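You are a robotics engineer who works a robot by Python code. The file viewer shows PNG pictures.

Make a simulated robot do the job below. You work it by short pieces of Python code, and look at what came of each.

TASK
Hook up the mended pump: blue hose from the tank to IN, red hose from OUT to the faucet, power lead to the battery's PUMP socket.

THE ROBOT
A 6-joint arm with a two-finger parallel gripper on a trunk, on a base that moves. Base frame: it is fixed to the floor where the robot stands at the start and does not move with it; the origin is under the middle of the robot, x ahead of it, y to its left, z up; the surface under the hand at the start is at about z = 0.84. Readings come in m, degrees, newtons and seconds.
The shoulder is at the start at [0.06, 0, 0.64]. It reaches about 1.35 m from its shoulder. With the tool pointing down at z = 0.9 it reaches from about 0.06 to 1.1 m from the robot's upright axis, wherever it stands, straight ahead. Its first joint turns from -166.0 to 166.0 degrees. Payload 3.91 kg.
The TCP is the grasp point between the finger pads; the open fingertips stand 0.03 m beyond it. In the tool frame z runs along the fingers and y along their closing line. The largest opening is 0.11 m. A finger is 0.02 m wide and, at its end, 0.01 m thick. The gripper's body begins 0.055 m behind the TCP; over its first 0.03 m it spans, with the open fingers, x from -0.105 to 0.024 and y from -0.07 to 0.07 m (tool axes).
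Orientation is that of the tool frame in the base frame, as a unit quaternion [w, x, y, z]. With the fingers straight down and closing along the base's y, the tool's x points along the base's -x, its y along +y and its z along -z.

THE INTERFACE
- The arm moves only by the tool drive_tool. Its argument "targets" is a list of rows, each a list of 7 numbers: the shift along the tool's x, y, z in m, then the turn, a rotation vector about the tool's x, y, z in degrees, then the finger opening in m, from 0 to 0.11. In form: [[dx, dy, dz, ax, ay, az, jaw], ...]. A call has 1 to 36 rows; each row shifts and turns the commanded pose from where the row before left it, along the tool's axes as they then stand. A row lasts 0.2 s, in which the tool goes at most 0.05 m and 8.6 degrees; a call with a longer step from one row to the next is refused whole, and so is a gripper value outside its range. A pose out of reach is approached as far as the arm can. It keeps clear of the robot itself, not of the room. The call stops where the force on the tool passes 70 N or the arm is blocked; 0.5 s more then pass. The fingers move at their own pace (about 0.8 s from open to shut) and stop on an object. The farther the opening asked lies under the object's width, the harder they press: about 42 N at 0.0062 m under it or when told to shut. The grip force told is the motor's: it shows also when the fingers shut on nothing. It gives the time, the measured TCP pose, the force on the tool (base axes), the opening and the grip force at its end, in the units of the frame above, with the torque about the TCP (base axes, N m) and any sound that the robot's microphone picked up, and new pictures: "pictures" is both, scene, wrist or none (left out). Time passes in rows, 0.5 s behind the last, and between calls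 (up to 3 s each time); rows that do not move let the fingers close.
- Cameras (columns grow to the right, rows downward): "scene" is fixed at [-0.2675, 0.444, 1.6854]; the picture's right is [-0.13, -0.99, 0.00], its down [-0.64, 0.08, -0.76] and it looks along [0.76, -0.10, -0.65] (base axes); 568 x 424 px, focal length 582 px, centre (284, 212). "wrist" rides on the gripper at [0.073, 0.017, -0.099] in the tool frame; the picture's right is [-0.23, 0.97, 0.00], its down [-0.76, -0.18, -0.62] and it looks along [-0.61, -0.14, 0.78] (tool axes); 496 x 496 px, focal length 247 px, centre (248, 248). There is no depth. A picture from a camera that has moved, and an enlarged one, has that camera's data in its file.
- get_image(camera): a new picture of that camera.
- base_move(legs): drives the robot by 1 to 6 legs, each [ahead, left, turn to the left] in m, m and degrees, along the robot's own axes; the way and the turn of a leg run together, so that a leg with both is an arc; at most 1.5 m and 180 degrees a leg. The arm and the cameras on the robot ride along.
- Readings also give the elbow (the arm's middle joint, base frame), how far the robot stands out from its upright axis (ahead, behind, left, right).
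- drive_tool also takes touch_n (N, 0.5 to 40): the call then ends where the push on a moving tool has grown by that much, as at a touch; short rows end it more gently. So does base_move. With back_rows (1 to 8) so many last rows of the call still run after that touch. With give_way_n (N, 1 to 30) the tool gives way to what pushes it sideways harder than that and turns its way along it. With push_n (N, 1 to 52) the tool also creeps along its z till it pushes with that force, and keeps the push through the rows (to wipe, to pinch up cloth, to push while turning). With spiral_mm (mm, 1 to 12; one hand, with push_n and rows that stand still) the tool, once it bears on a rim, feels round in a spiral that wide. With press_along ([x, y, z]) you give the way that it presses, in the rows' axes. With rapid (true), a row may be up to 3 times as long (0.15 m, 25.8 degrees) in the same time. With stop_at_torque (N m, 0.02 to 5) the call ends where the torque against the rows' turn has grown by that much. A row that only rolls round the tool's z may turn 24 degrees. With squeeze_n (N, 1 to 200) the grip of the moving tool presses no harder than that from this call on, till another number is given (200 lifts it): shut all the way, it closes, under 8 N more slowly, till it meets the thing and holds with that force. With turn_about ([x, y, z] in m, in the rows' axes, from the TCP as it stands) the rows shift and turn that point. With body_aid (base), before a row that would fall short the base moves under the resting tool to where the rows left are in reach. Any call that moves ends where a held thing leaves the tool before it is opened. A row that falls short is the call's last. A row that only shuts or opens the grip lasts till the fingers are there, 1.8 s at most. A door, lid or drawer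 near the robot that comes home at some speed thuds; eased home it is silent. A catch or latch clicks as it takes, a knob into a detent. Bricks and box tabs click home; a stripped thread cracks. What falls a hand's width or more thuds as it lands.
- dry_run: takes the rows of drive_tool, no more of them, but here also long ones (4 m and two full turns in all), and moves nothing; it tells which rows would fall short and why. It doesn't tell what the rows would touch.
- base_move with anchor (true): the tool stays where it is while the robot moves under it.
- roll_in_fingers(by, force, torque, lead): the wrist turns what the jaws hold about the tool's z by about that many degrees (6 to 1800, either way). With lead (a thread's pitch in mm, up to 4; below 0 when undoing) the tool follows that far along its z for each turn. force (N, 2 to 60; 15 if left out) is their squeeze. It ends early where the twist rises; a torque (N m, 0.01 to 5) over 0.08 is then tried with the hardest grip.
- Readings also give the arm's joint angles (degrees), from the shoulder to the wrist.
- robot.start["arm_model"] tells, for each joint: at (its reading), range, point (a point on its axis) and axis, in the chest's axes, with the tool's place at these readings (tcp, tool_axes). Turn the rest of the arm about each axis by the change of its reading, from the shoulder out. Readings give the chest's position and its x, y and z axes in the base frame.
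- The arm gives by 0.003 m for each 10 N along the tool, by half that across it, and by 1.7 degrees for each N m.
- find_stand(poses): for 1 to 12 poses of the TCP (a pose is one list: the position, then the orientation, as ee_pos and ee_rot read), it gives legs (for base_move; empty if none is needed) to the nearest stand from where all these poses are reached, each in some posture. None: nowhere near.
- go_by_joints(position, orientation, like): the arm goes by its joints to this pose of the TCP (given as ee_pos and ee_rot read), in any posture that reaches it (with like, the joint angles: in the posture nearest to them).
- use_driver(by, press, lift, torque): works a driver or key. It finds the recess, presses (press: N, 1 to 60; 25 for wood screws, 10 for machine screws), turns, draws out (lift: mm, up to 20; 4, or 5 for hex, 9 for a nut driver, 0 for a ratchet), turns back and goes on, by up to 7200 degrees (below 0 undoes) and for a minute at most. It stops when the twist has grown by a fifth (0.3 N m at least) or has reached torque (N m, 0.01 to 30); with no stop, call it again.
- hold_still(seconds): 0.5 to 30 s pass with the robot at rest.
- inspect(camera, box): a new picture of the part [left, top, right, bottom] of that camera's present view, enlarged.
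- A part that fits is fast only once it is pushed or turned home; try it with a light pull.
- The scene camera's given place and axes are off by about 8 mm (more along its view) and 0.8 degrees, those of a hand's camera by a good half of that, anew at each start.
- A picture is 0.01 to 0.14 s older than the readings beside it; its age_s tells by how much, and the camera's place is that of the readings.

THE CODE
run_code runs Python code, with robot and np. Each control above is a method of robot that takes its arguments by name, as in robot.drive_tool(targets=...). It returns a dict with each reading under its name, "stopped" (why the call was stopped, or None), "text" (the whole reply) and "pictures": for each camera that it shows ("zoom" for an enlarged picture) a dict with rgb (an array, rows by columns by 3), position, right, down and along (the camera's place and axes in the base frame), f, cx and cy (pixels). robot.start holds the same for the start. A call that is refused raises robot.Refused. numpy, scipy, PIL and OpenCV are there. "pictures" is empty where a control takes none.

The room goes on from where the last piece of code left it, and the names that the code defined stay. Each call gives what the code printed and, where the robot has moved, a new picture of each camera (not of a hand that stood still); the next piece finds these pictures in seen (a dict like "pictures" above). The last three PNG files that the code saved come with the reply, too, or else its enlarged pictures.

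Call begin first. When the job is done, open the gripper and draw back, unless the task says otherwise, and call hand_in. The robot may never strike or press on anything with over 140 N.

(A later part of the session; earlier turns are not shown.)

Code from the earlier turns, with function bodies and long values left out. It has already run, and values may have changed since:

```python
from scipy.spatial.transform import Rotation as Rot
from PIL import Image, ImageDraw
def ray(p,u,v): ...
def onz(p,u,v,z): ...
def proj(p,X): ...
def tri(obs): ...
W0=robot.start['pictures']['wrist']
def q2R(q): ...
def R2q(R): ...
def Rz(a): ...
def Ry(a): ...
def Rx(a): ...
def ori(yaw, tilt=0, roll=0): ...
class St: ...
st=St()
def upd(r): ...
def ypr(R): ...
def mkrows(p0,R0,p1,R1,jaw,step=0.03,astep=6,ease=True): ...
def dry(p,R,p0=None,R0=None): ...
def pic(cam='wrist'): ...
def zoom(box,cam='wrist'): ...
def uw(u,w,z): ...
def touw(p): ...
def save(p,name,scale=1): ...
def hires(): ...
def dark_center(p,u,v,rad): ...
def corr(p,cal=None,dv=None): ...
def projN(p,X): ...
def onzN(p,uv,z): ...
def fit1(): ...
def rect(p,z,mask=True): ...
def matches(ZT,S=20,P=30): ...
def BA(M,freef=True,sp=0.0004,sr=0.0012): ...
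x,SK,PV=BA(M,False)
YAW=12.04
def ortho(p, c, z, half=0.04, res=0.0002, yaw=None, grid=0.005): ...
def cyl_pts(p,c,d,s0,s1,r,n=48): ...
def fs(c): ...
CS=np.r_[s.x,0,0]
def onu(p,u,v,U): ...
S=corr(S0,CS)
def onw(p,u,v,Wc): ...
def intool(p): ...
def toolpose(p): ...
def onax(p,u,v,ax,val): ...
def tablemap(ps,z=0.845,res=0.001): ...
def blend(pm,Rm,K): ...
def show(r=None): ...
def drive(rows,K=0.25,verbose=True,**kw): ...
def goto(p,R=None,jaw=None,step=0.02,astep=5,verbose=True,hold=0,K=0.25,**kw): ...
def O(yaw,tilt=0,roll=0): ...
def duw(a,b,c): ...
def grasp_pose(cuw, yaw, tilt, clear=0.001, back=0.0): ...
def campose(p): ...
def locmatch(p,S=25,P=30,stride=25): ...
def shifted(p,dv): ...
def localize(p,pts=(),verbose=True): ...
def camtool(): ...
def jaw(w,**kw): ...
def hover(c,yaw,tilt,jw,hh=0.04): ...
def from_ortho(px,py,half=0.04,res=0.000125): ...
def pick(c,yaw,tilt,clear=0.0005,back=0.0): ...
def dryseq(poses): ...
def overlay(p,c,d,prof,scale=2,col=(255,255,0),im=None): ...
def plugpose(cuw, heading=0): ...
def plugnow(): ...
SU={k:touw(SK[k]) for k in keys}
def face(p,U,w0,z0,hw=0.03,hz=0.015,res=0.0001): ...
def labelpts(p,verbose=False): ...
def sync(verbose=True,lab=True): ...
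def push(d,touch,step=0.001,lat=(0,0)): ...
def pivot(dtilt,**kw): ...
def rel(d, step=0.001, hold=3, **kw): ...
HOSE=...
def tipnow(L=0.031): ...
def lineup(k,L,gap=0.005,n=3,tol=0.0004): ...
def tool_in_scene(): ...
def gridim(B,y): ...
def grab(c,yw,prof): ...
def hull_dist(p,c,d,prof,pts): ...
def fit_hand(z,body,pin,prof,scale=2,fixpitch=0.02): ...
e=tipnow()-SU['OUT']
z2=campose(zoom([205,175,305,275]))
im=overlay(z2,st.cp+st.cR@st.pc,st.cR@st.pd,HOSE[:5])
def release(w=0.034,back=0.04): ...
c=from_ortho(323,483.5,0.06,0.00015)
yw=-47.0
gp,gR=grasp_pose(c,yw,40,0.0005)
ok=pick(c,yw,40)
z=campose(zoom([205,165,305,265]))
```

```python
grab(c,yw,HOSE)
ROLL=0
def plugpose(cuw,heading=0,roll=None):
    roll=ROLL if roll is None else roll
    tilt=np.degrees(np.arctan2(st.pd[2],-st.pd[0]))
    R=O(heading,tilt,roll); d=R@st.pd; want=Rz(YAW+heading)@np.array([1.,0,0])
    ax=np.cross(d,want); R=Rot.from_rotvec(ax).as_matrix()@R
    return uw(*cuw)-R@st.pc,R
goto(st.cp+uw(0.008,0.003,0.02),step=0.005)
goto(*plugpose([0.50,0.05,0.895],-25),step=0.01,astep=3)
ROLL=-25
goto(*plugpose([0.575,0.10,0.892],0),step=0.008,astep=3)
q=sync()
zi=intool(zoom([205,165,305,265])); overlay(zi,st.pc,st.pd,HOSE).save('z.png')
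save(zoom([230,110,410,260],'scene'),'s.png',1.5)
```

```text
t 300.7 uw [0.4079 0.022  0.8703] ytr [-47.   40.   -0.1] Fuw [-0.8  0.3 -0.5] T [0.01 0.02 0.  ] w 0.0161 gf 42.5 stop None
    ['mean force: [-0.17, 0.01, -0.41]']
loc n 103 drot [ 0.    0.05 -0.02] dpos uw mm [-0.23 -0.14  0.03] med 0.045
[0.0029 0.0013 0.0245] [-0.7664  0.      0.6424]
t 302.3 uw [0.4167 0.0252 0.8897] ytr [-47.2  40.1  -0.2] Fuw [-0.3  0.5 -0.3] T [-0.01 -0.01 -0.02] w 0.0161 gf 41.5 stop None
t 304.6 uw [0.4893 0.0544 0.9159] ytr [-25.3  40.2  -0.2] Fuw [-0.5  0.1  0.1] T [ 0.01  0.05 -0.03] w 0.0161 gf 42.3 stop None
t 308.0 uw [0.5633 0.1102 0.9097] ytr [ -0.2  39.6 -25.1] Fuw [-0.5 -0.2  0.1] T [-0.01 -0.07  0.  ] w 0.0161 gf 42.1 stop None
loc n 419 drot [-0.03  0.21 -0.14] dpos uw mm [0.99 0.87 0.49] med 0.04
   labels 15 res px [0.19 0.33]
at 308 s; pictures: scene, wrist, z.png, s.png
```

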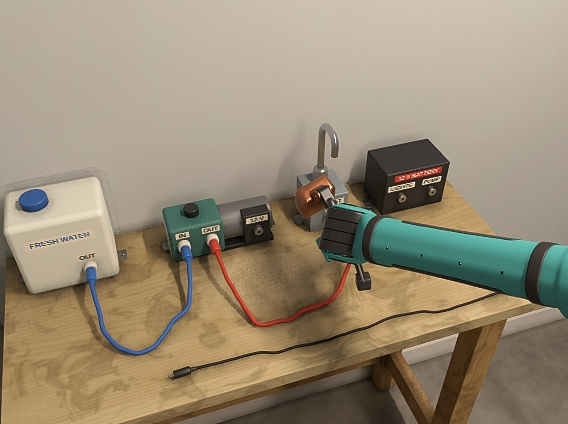

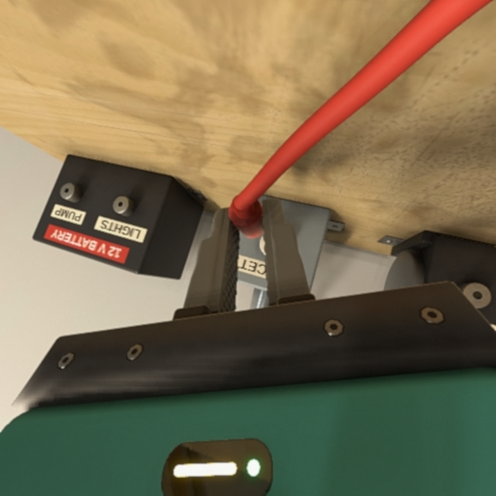

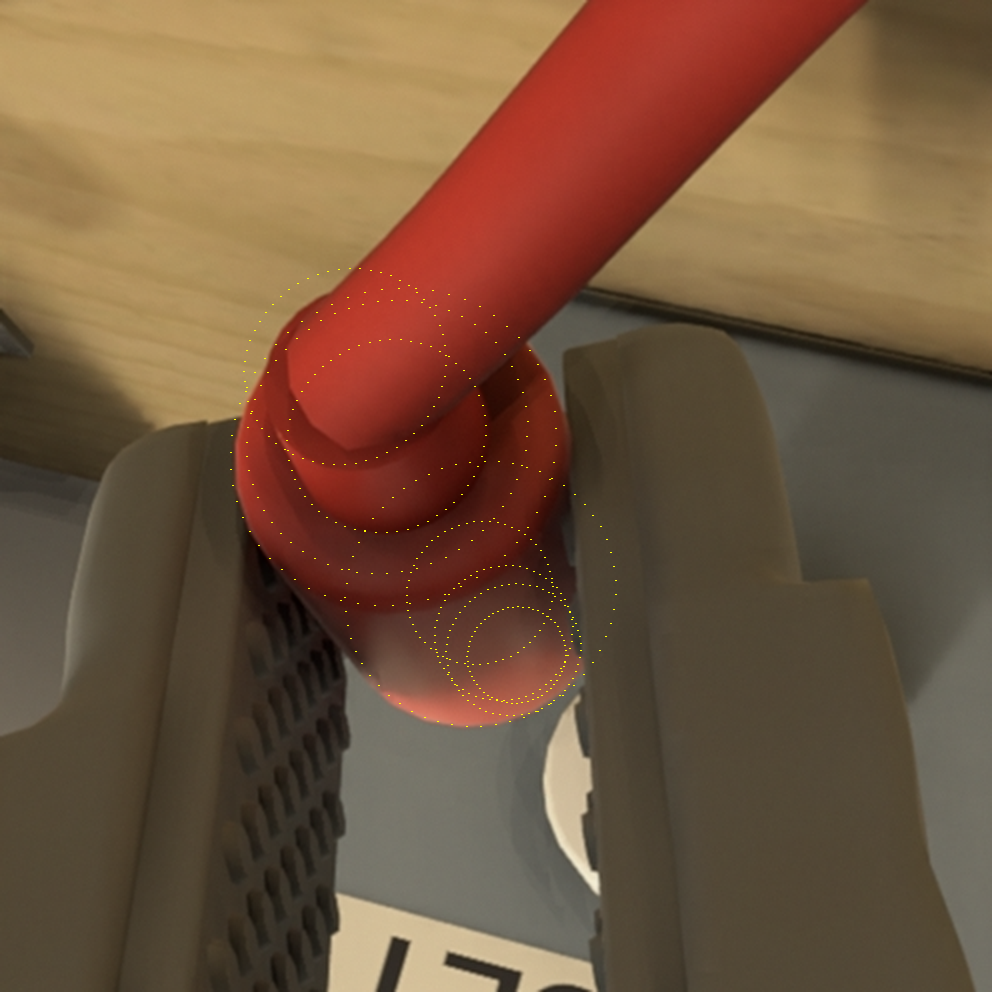

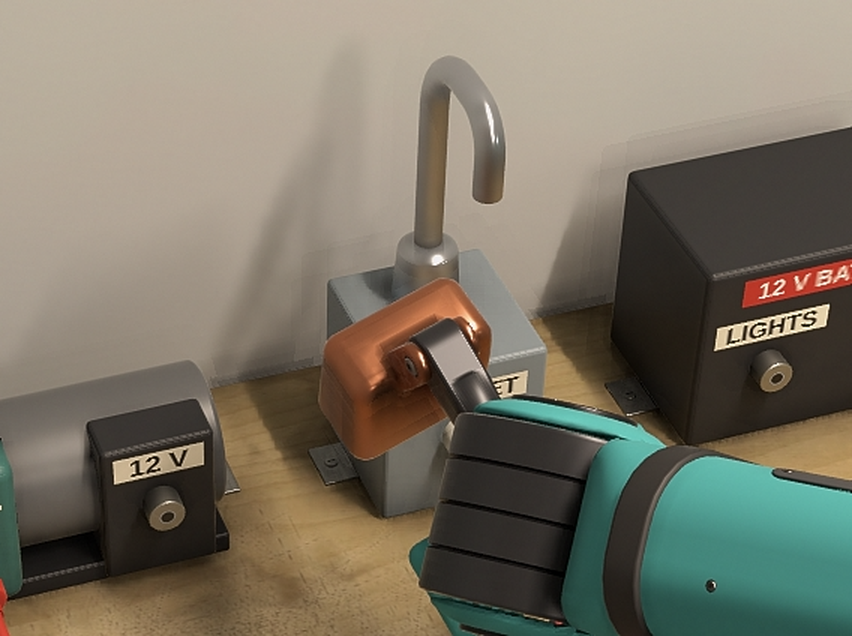

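```python
X,res=tri([(S,335,156.5),(corr(W0),461,157)]); print('spout tip',touw(X),res)
st.pc[1]=0.00055
p_,R_=plugpose([0.642,SU['FAU'][1],SU['FAU'][2]],0)
for xx,zz in[(-0.105,-0.04),(-0.12,-0.10)]:
    print([touw(p_+R_@[xx,yy,zz]) for yy in(-0.025,0.055)])
goto(*plugpose(SU['FAU']+[-0.031-0.02,0,0.0],0),step=0.006,touch_n=4)
q=sync()
e=lineup('FAU',0.031,gap=0.004,n=2,tol=0.0006)
z2=campose(zoom([205,175,305,275])); 
im=overlay(z2,st.cp+st.cR@st.pc,st.cR@st.pd,HOSE)
overlay(z2,SK['FAU'],uw(1,0,0),[(0,0.012),(0,0.0052)],im=im,col=(255,0,0)).save('z.png')
save(zoom([230,110,410,260],'scene'),'s.png',1.5)
```

```text
spout tip [0.6602 0.1073 1.0361] [[-0.7, -1.1], [-2.3, -1.9]]
[array([0.6832, 0.1344, 1.0068]), array([0.6832, 0.2069, 0.973 ])]
[array([0.6562, 0.1579, 1.0573]), array([0.6562, 0.2304, 1.0234])]
t 309.6 uw [0.5869 0.1143 0.9082] ytr [  0.2  39.9 -25.2] Fuw [-0.5 -1.  -0.2] T [-0.05  0.02  0.02] w 0.0161 gf 41.2 stop None
loc n 213 drot [-0.13  0.04  0.18] dpos uw mm [-1.47 -1.64  0.67] med 0.058
   labels 14 res px [0.15 0.29]
t 311.1 uw [0.6066 0.117  0.9069] ytr [ -0.6  40.4 -25. ] Fuw [ 0.  -0.9 -0.7] T [0.   0.02 0.01] w 0.0161 gf 42.0 stop None
    ['mean force: [0.08, -0.42, -0.45]']
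loc n 134 drot [ 0.18 -0.43 -0.2 ] dpos uw mm [ 0.5   0.93 -0.31] med 0.072
   labels 13 res px [0.24 0.22]
tip-socket mm [-3.35  0.41  0.95] dir [ 1.     -0.0035  0.0079]
t 311.8 uw [0.6055 0.1151 0.9068] ytr [  0.5  39.6 -25.3] Fuw [-0.1 -0.2 -0.3] T [-0.05 -0.02  0.02] w 0.0161 gf 41.9 stop None
    ['mean force: [0.1, -0.66, -0.21]']
loc n 136 drot [-0.3   0.28  0.33] dpos uw mm [-0.   -1.07  0.73] med 0.07
   labels 13 res px [0.16 0.28]
tip-socket mm [-4.   -0.27 -0.09] dir [ 1.      0.0057 -0.0058]
at 312 s; pictures: scene, wrist, z.png, s.png
```

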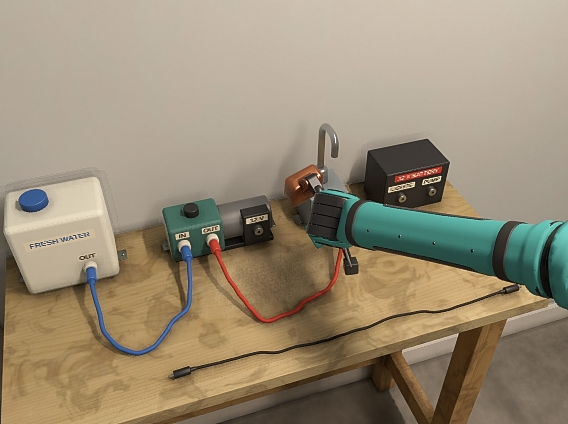

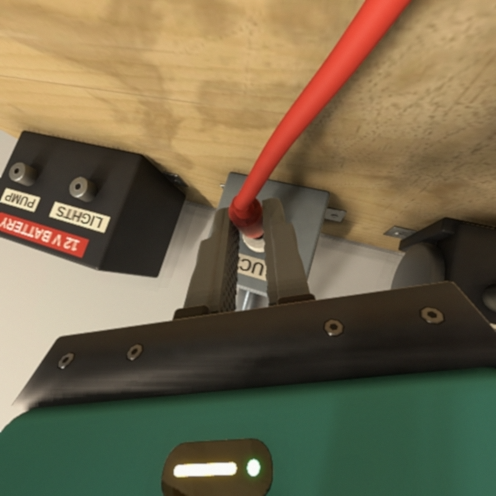

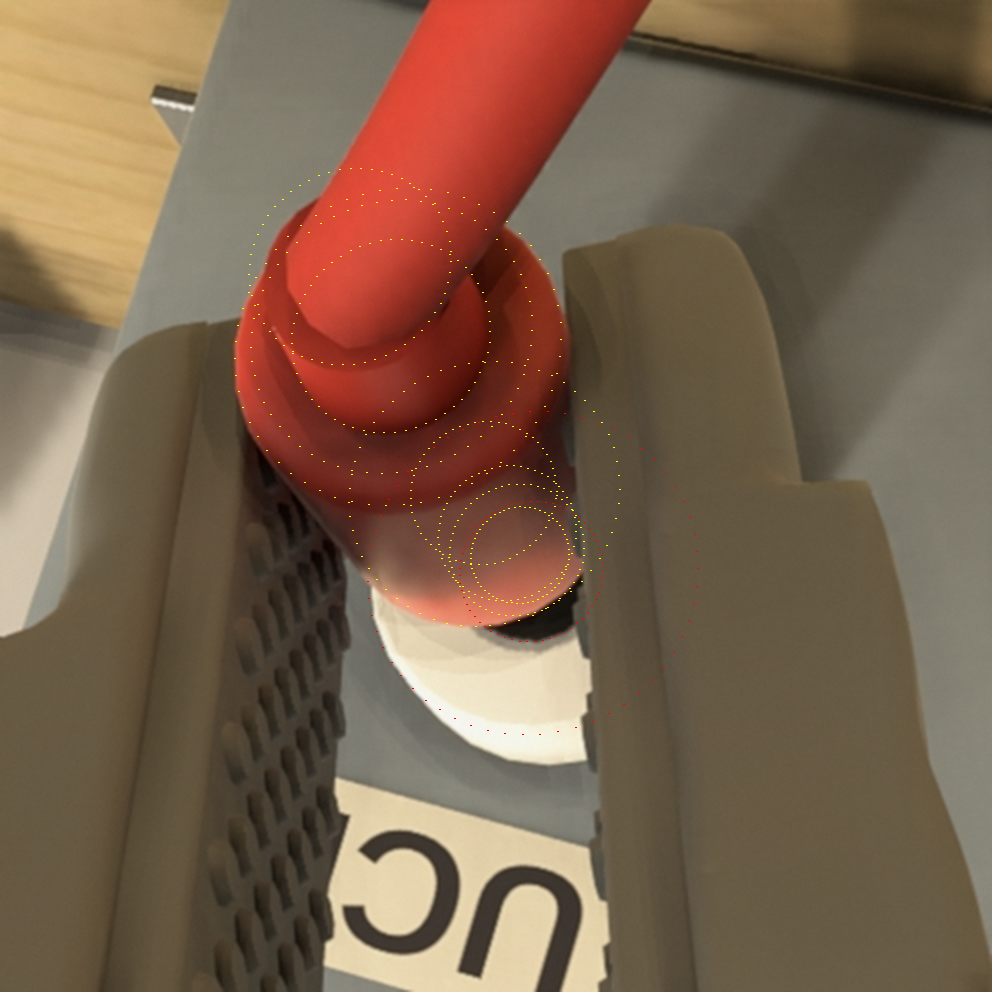

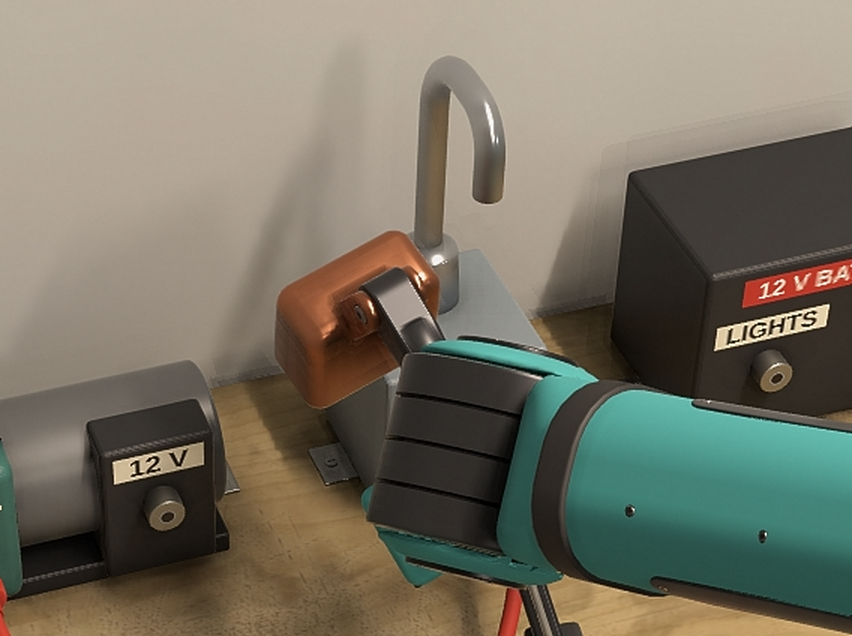

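```python
r=push(0.0155,6,lat=(0.0002,0.0002))
q=sync(); e=tipnow()-SU['FAU']; print(plugnow(),np.round(e*1000,2))
if e[0]>0.008 and np.abs(st.last['wrist_torque']).max()<0.25:
    r=rel([0.018-e[0]+0.005,0,0],touch_n=22)
    q=sync(); print(plugnow(),np.round((tipnow()-SU['FAU'])*1000,2))
z2=campose(zoom([205,175,305,275])); 
im=overlay(z2,st.cp+st.cR@st.pc,st.cR@st.pd,HOSE[:5])
overlay(z2,SK['FAU'],uw(1,0,0),[(0,0.012)],im=im,col=(255,0,0)).save('z.png')
```

```text
t 315.4 uw [0.6213 0.1167 0.907 ] ytr [  0.2  39.5 -25.1] Fuw [-5.3 -0.3 -1.4] T [ 0.02  0.17 -0.06] w 0.016 gf 41.7 stop None
loc n 103 drot [ 0.22  0.08 -0.24] dpos uw mm [-0.81  1.05 -0.17] med 0.056
   labels 4 res px [0.38 0.32]
(array([0.6341, 0.1077, 0.8883]), array([ 1.    ,  0.0016, -0.0063])) [10.52  0.43 -0.29]
t 318.8 uw [0.6261 0.1166 0.9071] ytr [  0.1  39.2 -25.1] Fuw [-23.7  -2.3  -2.9] T [-0.05  0.4  -0.15] w 0.016 gf 41.6 stop None
    ['mean force: [-22.59, -6.26, -2.73]', 'heard: snap']
loc n 112 drot [-0.11  0.45 -0.11] dpos uw mm [ 1.62 -0.4   1.59] med 0.049
   labels 3 res px [0.15 0.21]
(array([0.6408, 0.1077, 0.8886]), array([ 0.9999, -0.0004, -0.0144])) [17.15  0.32 -0.3 ]
at 319 s; pictures: scene, wrist, z.png
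```

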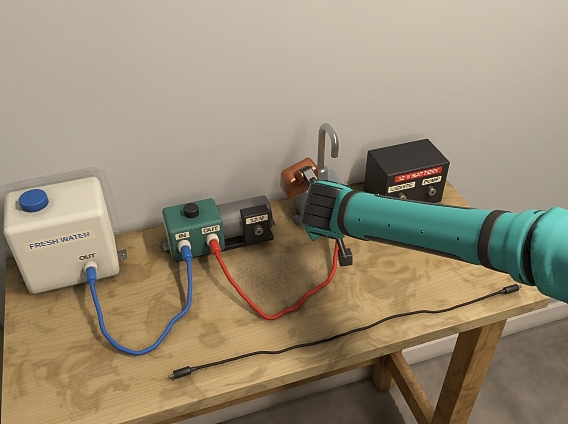

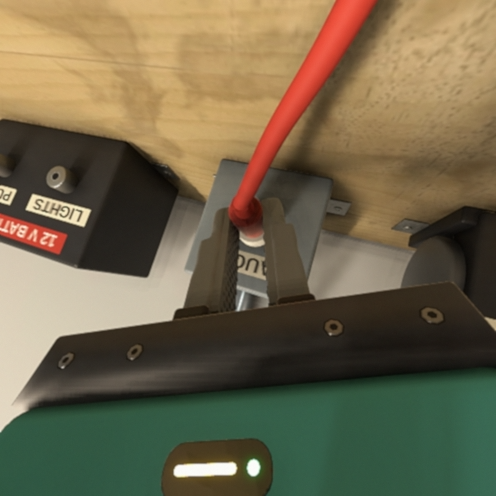

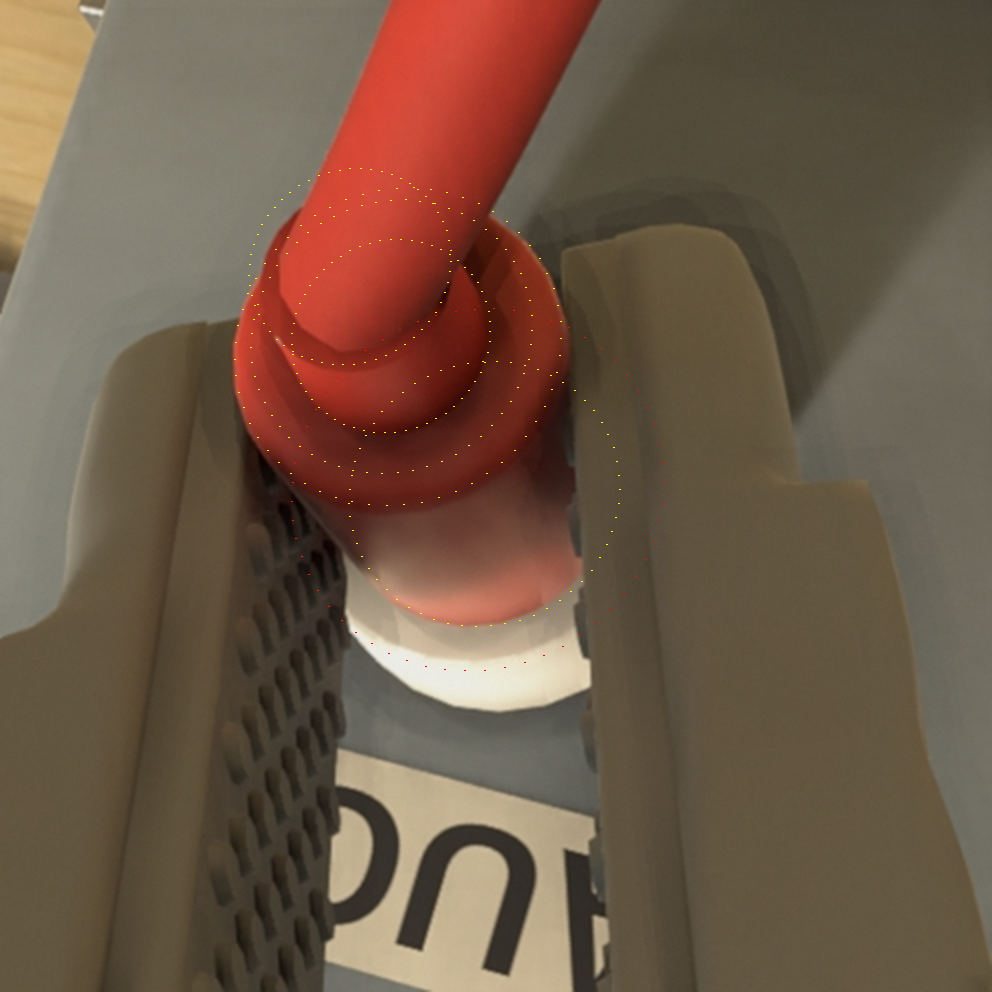

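```python
r=rel([-0.0085,0,0])
q=sync(); print(plugnow())
if plugnow()[0][0]>0.640:
    r=rel([0.0015,0,0]); release(0.034,0.06)
    ROLL=0
    goto(uw(0.47,0.40,1.0),O(60,10),jaw=0.05,step=0.025,astep=5)
    goto(uw(0.42,0.50,0.97),O(85,5),step=0.02,astep=5)
    q=sync(); save(q,'h.png')
    st.og=(np.array([0.41,0.47,0.8473]),90)
    Image.fromarray(ortho(q,uw(0.41,0.47,0),0.8473,yaw=YAW+90,half=0.04,res=0.000125)).save('o.png')
```

```text
t 321.3 uw [0.6258 0.1163 0.9067] ytr [  0.3  39.8 -25. ] Fuw [ 4.4 -0.1 -1.9] T [-0.01  0.01  0.01] w 0.016 gf 41.2 stop None
    ['mean force: [2.21, 0.92, -2.11]']
loc n 106 drot [ 0.21 -0.63  0.31] dpos uw mm [ 1.11 -1.31 -0.77] med 0.061
   labels 3 res px [0.25 0.21]
(array([0.6408, 0.1075, 0.8883]), array([ 1.    ,  0.005 , -0.0028]))
t 322.4 uw [0.6259 0.1164 0.9067] ytr [  0.   39.8 -25.1] Fuw [-0.3 -1.8 -3.7] T [-0.02  0.06 -0.08] w 0.016 gf 42.0 stop None
    ['mean force: [0.13, -2.1, -2.34]']
t 323.0 uw [0.6263 0.1161 0.9087] ytr [  0.2  39.7 -25.1] Fuw [ 0.3 -0.3  0.5] T [ 0.02 -0.01 -0.01] w 0.034 gf 0.0 stop None
    ['mean force: [-0.46, -1.3, -1.36]']
t 324.7 uw [0.6144 0.1232 0.9346] ytr [ -0.   39.8 -25.2] Fuw [ 0.3 -0.1  0.4] T [-0.01 -0.02 -0.01] w 0.034 gf 0.0 stop None
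t 326.3 uw [0.5529 0.1244 0.9932] ytr [ -0.   39.8 -25.2] Fuw [ 0.1  0.6 -0.5] T [ 0.01 -0.01  0.02] w 0.034 gf 0.1 stop None
t 329.9 uw [0.4714 0.4013 1.0003] ytr [59.8  9.9  0. ] Fuw [-0.3  0.4  0.1] T [-0.02 -0.02  0.03] w 0.0504 gf 0.0 stop None
t 331.8 uw [0.4205 0.4992 0.9695] ytr [84.8  5.2 -0.1] Fuw [ 0.2  0.2 -0.4] T [-0.05  0.02 -0.02] w 0.0504 gf 0.1 stop None
loc n 382 drot [ 0.12 -0.04 -0.03] dpos uw mm [ 0.31 -0.95 -0.96] med 0.028
   labels 4 res px [0.04 0.09]
at 332 s; pictures: scene, wrist, h.png, o.png
```

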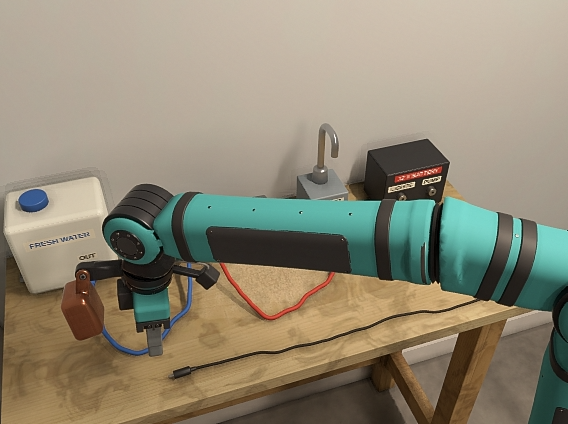

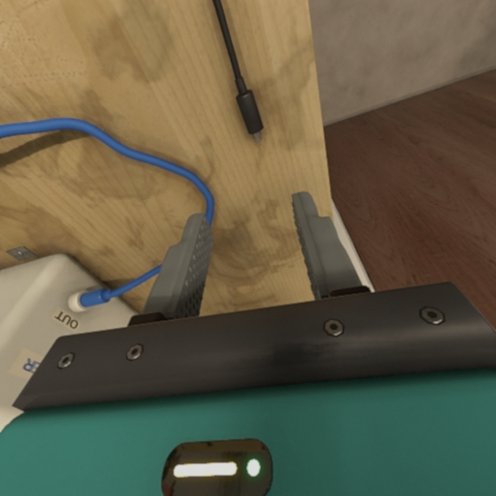

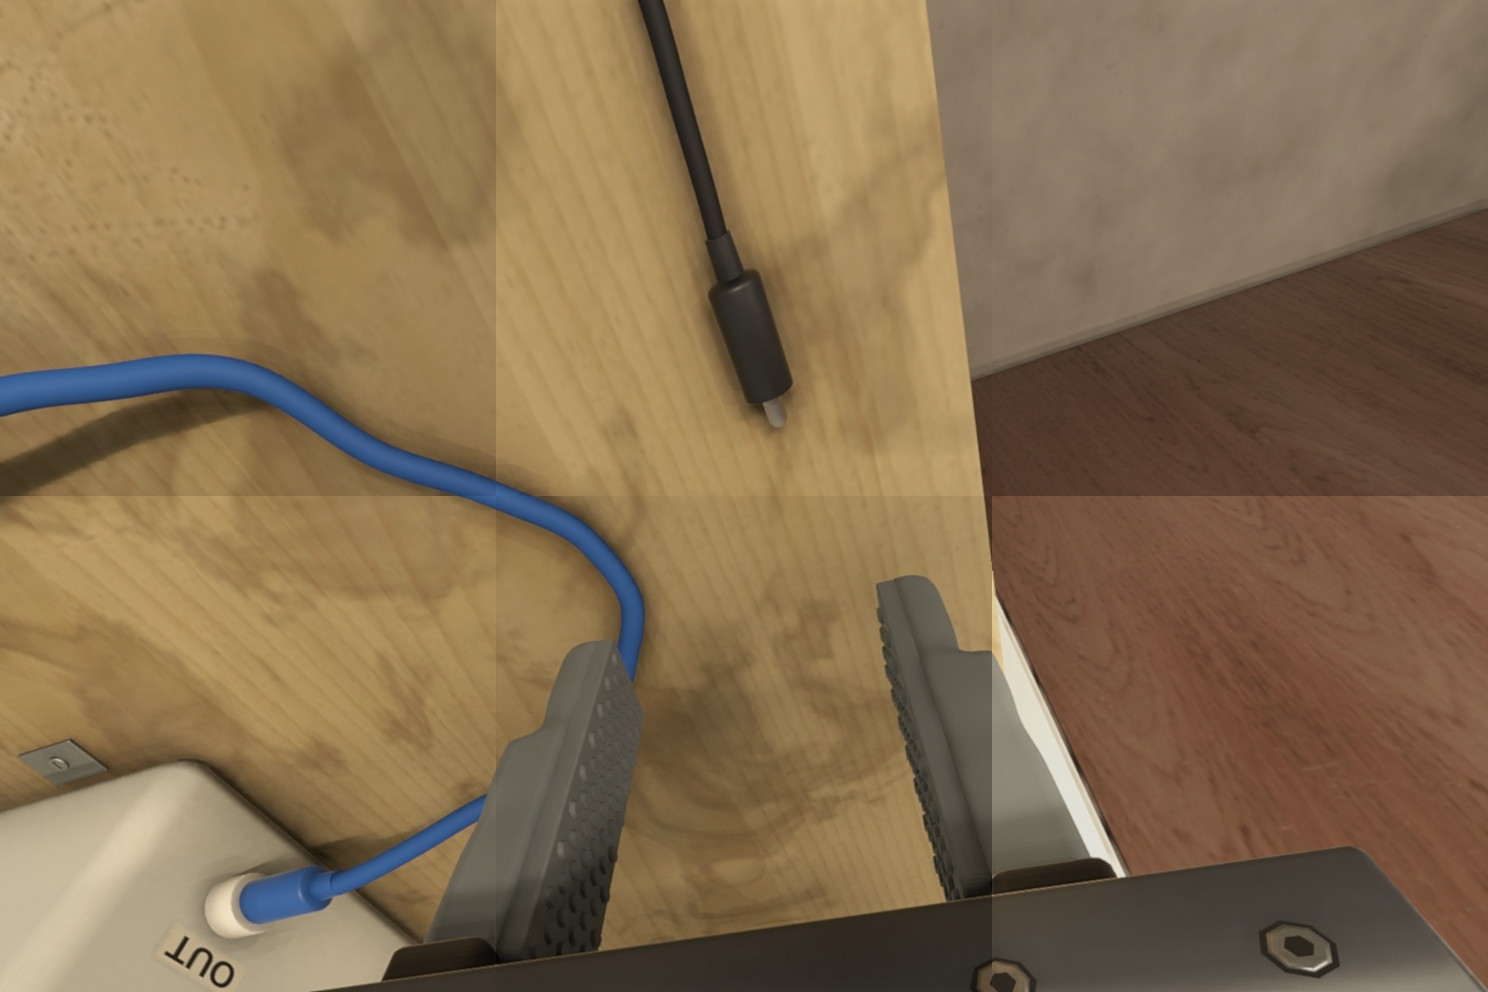

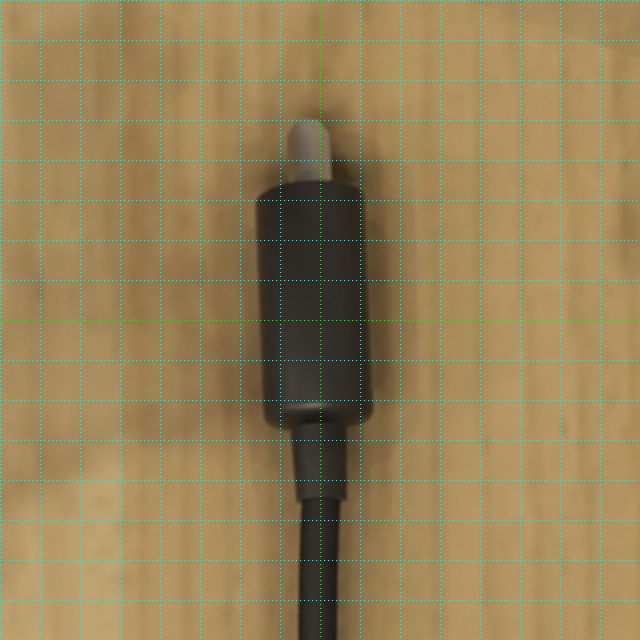

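```python
POW=[(-0.024,0.0029),(-0.014,0.0036),(-0.014,0.0056),(-0.0127,0.00675),(0.014,0.00675),(0.014,0.00275),(0.0225,0.00275),(0.024,0.0017)]
c=from_ortho(314,307); yw=92.4; print(c)
gp,gR=grasp_pose(c,yw,22,0.0005)
goto(gp+[0,0,0.045],gR,jaw=0.03,step=0.015,astep=4)
q=sync()
ok=pick(c,yw,22); print(ok)
q=sync(); print(touw(st.cp),touw(gp))
z=campose(zoom([212,180,295,263]))
im1=overlay(z,uw(*c),Rz(YAW+yw)@[1,0,0],POW)
if ok:
    grab(c,yw,POW)
    goto(st.cp+uw(0,0,0.025),step=0.005)
    zi=intool(zoom([212,180,295,263])); im2=overlay(zi,st.pc,st.pd,POW)
    im1.save('z1.png'); im2.save('z.png')
```

```text
[0.4093 0.4716 0.8473]
t 334.0 uw [0.4076 0.4652 0.9178] ytr [92.4 21.6  0.1] Fuw [-0.1  0.   0.1] T [-0.01 -0.04  0.  ] w 0.03 gf 0.0 stop None
loc n 227 drot [-0.24  0.13  0.13] dpos uw mm [0.59 1.74 0.81] med 0.027
t 335.0 uw [0.4085 0.464  0.8933] ytr [92.5 22.1  0.1] Fuw [ 0.2 -0.1 -0.3] T [0.02 0.03 0.03] w 0.03 gf 0.0 stop None
t 336.2 uw [0.4088 0.462  0.8776] ytr [92.3 22.1  0.1] Fuw [-0.3  0.3 -0.2] T [ 0.02  0.02 -0.02] w 0.03 gf 0.1 stop None
loc n 132 drot [0.02 0.17 0.11] dpos uw mm [ 0.26 -1.13  0.31] med 0.029
t 337.4 uw [0.4094 0.4624 0.8728] ytr [92.5 22.1  0.1] Fuw [-0.2  0.6  0.1] T [-0.01  0.   -0.01] w 0.03 gf 0.0 stop None
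True
loc n 125 drot [0.1  0.12 0.12] dpos uw mm [ 0.66 -0.36 -0.06] med 0.029
[0.4099 0.4629 0.8727] [0.4096 0.4631 0.8726]
t 338.0 uw [0.4092 0.4623 0.8724] ytr [92.4 22.  -0.3] Fuw [ 0.1 -0.4 -0.2] T [-0.02  0.    0.02] w 0.012 gf 42.0 stop None
    ['mean force: [-0.03, -0.15, 0.01]']
loc n 97 drot [-0.03 -0.31  0.02] dpos uw mm [-0.5  -0.07 -0.12] med 0.051
[0.0012 0.0002 0.0267] [-0.9271 -0.0025  0.3749]
t 339.9 uw [0.4097 0.464  0.8983] ytr [92.4 22.  -0.3] Fuw [-0.3 -0.5 -0.3] T [-0.01  0.01  0.01] w 0.012 gf 42.3 stop None
at 340 s; pictures: scene, wrist, z1.png, z.png
```

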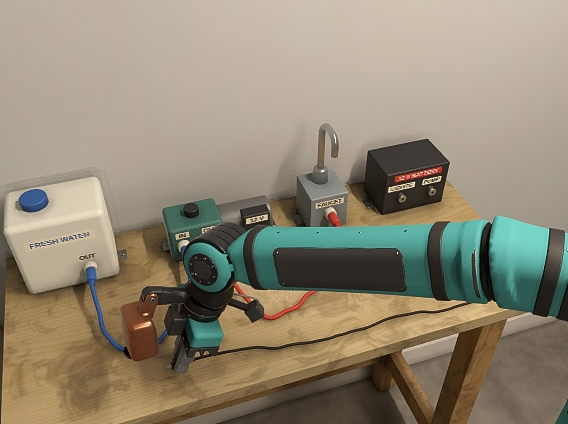

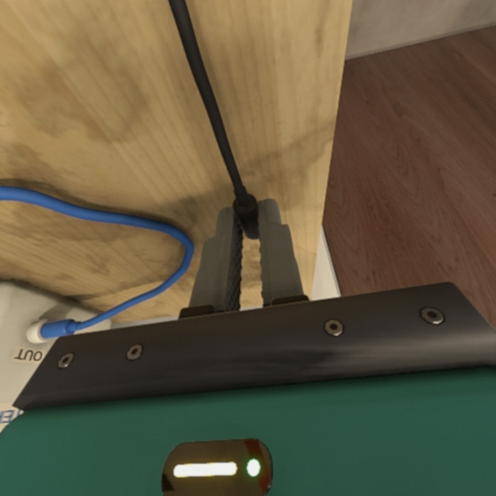

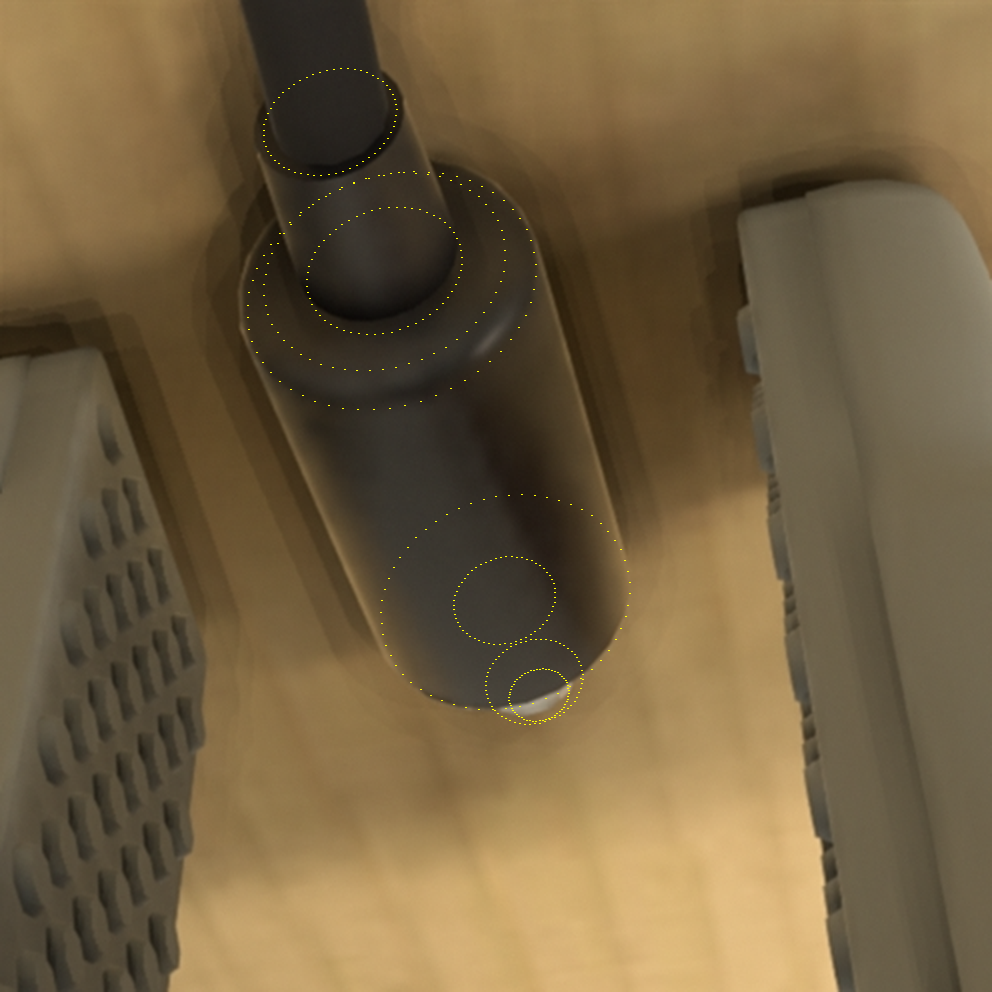

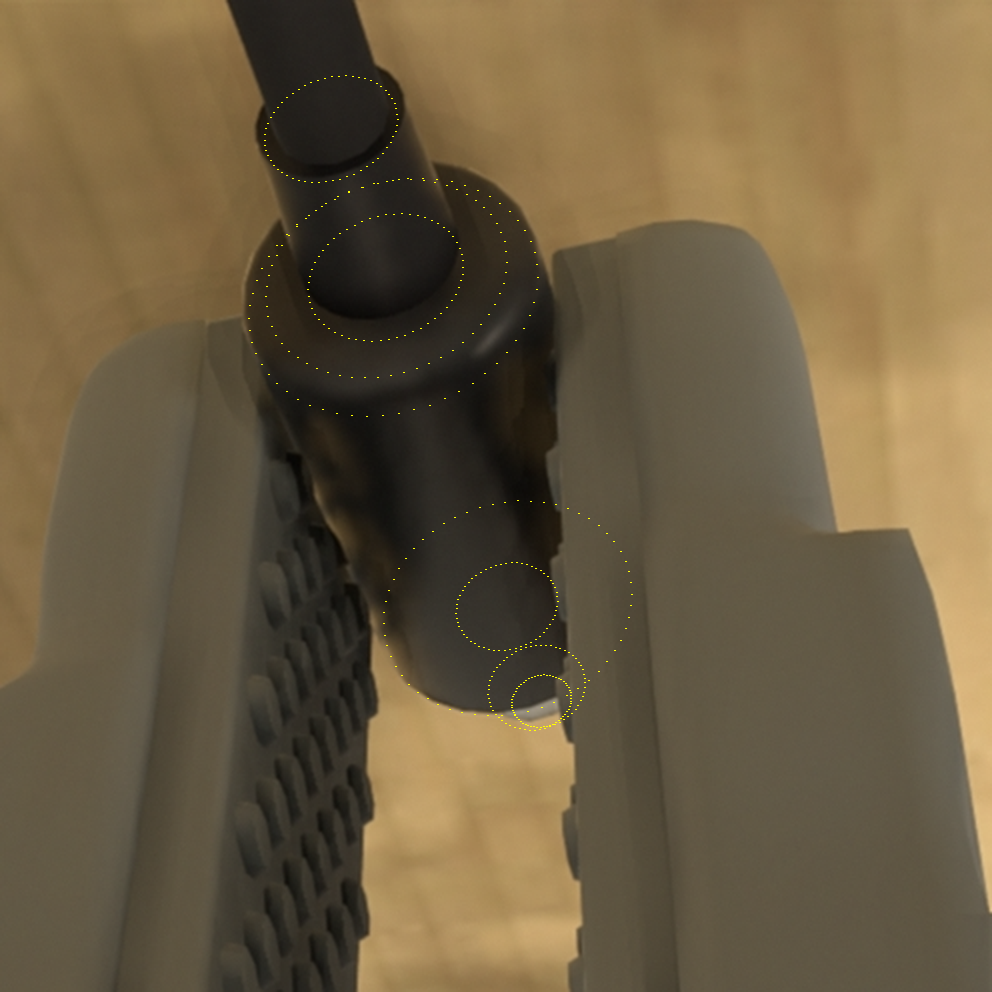

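```python
st.pc=st.pc-st.pd*0.0005
goto(*plugpose([0.43,0.44,0.95],88),step=0.012,astep=3)
goto(*plugpose([0.52,0.38,0.97],60),step=0.012,astep=3)
m1=np.array(tablemap(corr(pic('scene'),CS)))[150:,300:]
goto(*plugpose([0.585,0.30,0.945],30),step=0.010,astep=3)
m2=np.array(tablemap(corr(pic('scene'),CS)))[150:,300:]
Image.fromarray(np.vstack([m1,m2])).save('map.png')
```

```text
t 341.9 uw [0.4301 0.4314 0.9746] ytr [88.  21.9  0. ] Fuw [ 0.1 -0.3 -0.1] T [0.03 0.01 0.  ] w 0.012 gf 41.5 stop None
t 344.4 uw [0.5136 0.3725 0.9952] ytr [60.1 22.2 -0.3] Fuw [ 0.3 -0.4  0.6] T [ 0.02 -0.02 -0.02] w 0.0121 gf 42.2 stop None
t 347.7 uw [0.5773 0.2956 0.9703] ytr [30.  22.1  0.2] Fuw [-0.2 -0.5 -0.5] T [ 0.03  0.   -0.02] w 0.0121 gf 42.3 stop None
at 348 s; pictures: scene, wrist, map.png
```

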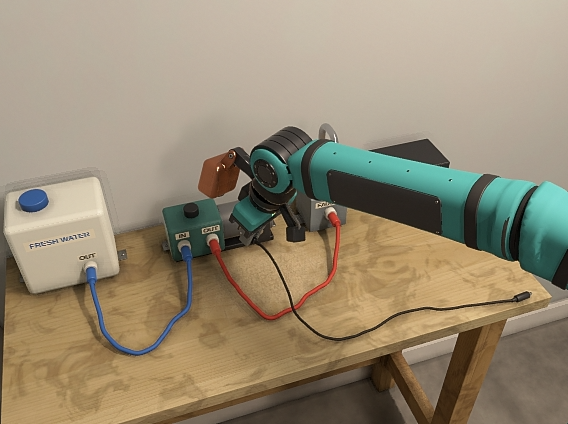

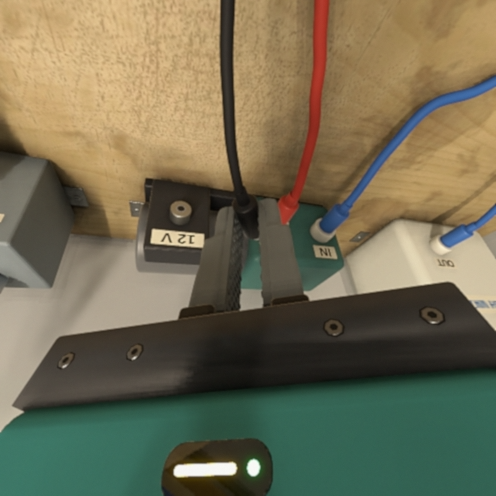

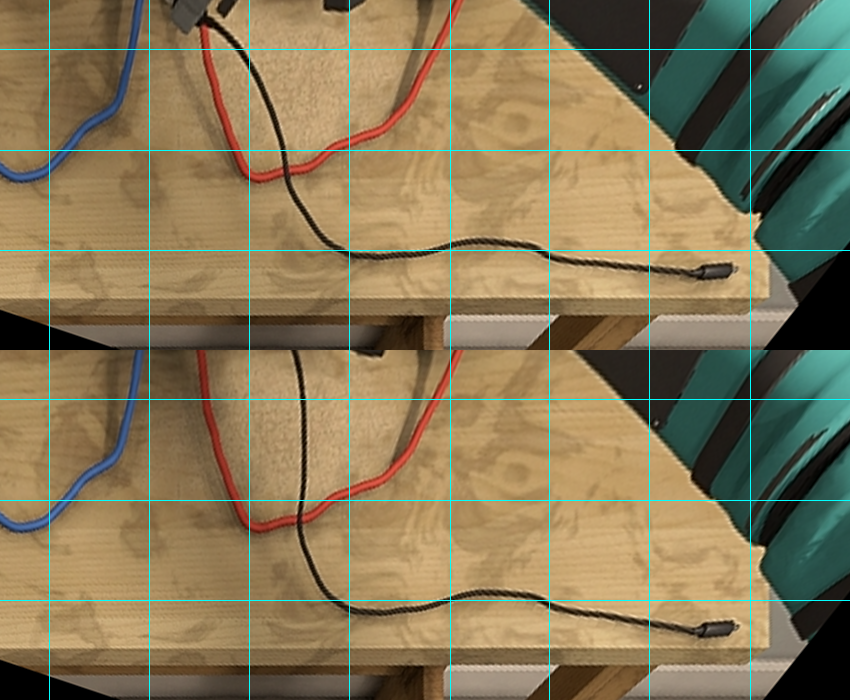

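```python
goto(*plugpose([0.56,0.38,0.965],60),step=0.010,astep=3)
m1=np.array(tablemap(corr(pic('scene'),CS)))[150:,300:]
goto(*plugpose([0.49,0.47,0.945],82),step=0.010,astep=3)
m2=np.array(tablemap(corr(pic('scene'),CS)))[150:,300:]
Image.fromarray(np.vstack([m1,m2])).save('map.png')
```

```text
t 350.5 uw [0.5553 0.3721 0.9911] ytr [59.8 22.1 -0.1] Fuw [-0.4  0.3  0.8] T [-0.03 -0.03  0.  ] w 0.0119 gf 42.6 stop None
t 353.3 uw [0.4895 0.4613 0.9691] ytr [81.6 22.2 -0.2] Fuw [-0.6  0.4 -0.4] T [0.02 0.04 0.  ] w 0.0119 gf 42.1 stop None
at 353 s; pictures: scene, wrist, map.png
```

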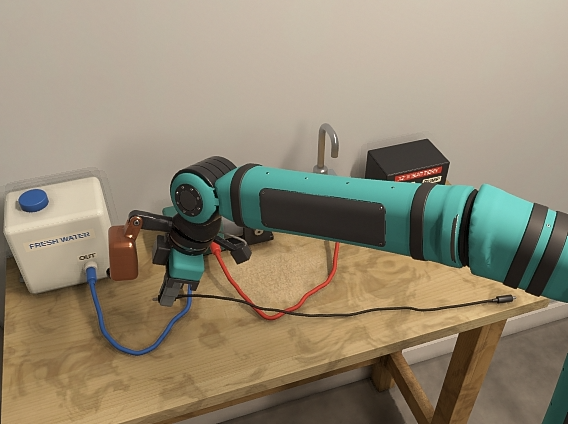

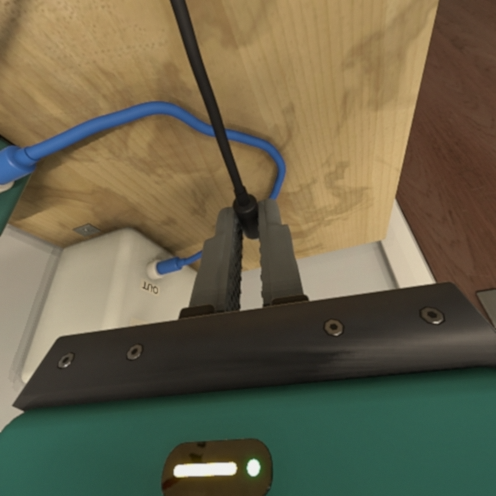

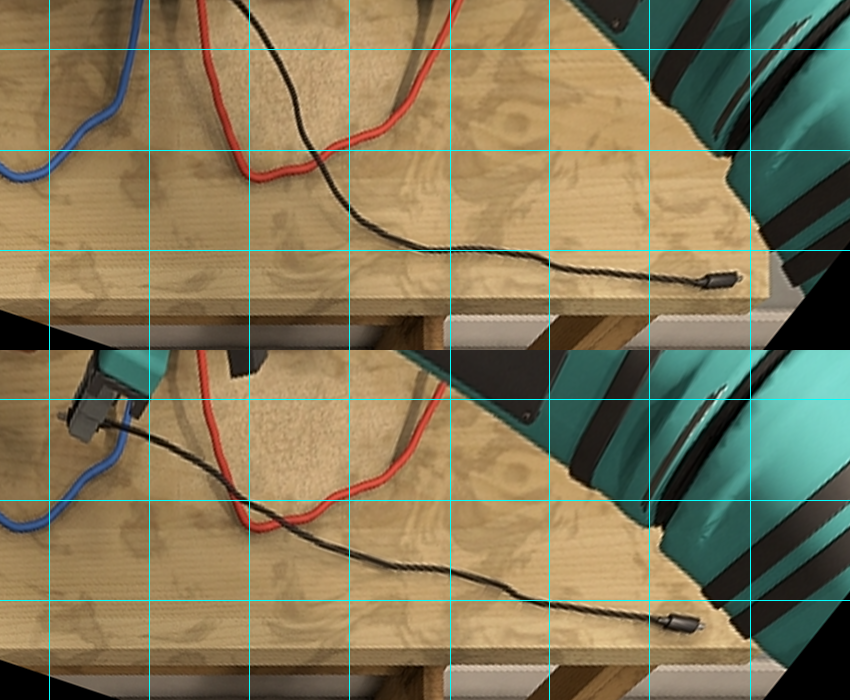

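```python
goto(*plugpose([0.44,0.495,0.905],86),step=0.008,astep=3)
goto(*plugpose([0.425,0.515,0.857],88),step=0.008,astep=3)
goto(*plugpose([0.425,0.517,0.8468],88),step=0.0015,touch_n=2.5)
jaw(0.03)
goto(st.cp+[0,0,0.10],step=0.02)
goto(uw(0.45,0.10,1.03),O(0,10),step=0.035,astep=6)
tablemap(corr(pic('scene'),CS)).save('map.png')
goto(uw(0.40,-0.10,0.97),O(-92,8),step=0.03,astep=6)
q=sync(); st.og=(np.array([0.385,-0.10,0.8475]),-90)
Image.fromarray(ortho(q,uw(0.385,-0.10,0),0.8475,yaw=YAW-90,half=0.04,res=0.000125)).save('o.png')
```

```text
t 355.7 uw [0.4391 0.4869 0.9303] ytr [85.9 21.8  0. ] Fuw [-0.  -0.1  0.7] T [0.03 0.01 0.  ] w 0.0119 gf 42.1 stop None
t 357.6 uw [0.4241 0.5056 0.8824] ytr [87.9 22.2  0.1] Fuw [-0.2  0.2 -0.4] T [0.01 0.01 0.02] w 0.0119 gf 41.4 stop None
t 360.1 uw [0.4249 0.5087 0.872 ] ytr [87.9 22.2  0.1] Fuw [-0.7  0.   2. ] T [-0.02 -0.03  0.03] w 0.0119 gf 42.2 stop stopped in row 8: the force on the tool changed by as much as was asked; the commanded pose now lies on the row's line, as far along as the tool got
    ["stopped in row 8: the force on the tool changed by as much as was asked; the commanded pose now lies on the row's line, as far along as the tool got"]
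t 360.8 uw [0.4235 0.5089 0.873 ] ytr [88.  22.   0.2] Fuw [ 0.3 -0.5  0.6] T [-0.02  0.01 -0.02] w 0.03 gf 0.1 stop None
    ['mean force: [-0.15, 0.08, 0.24]']
t 362.3 uw [0.4251 0.509  0.9718] ytr [88.  22.   0.2] Fuw [0.6 0.2 0.3] T [ 0.01 -0.01 -0.01] w 0.03 gf 0.0 stop None
t 366.4 uw [0.45   0.0997 1.0297] ytr [ 0.1 10.   0.1] Fuw [ 0.8 -0.1  0.2] T [ 0.01 -0.03  0.01] w 0.03 gf 0.2 stop None
t 370.2 uw [ 0.4005 -0.0995  0.9709] ytr [-92.    8.1  -0.1] Fuw [ 0.6 -0.2 -0.5] T [ 0.01 -0.05  0.  ] w 0.03 gf 0.1 stop None
loc n 258 drot [-0.07 -0.09  0.06] dpos uw mm [0.72 1.01 0.34] med 0.039
at 370 s; pictures: scene, wrist, map.png, o.png
```

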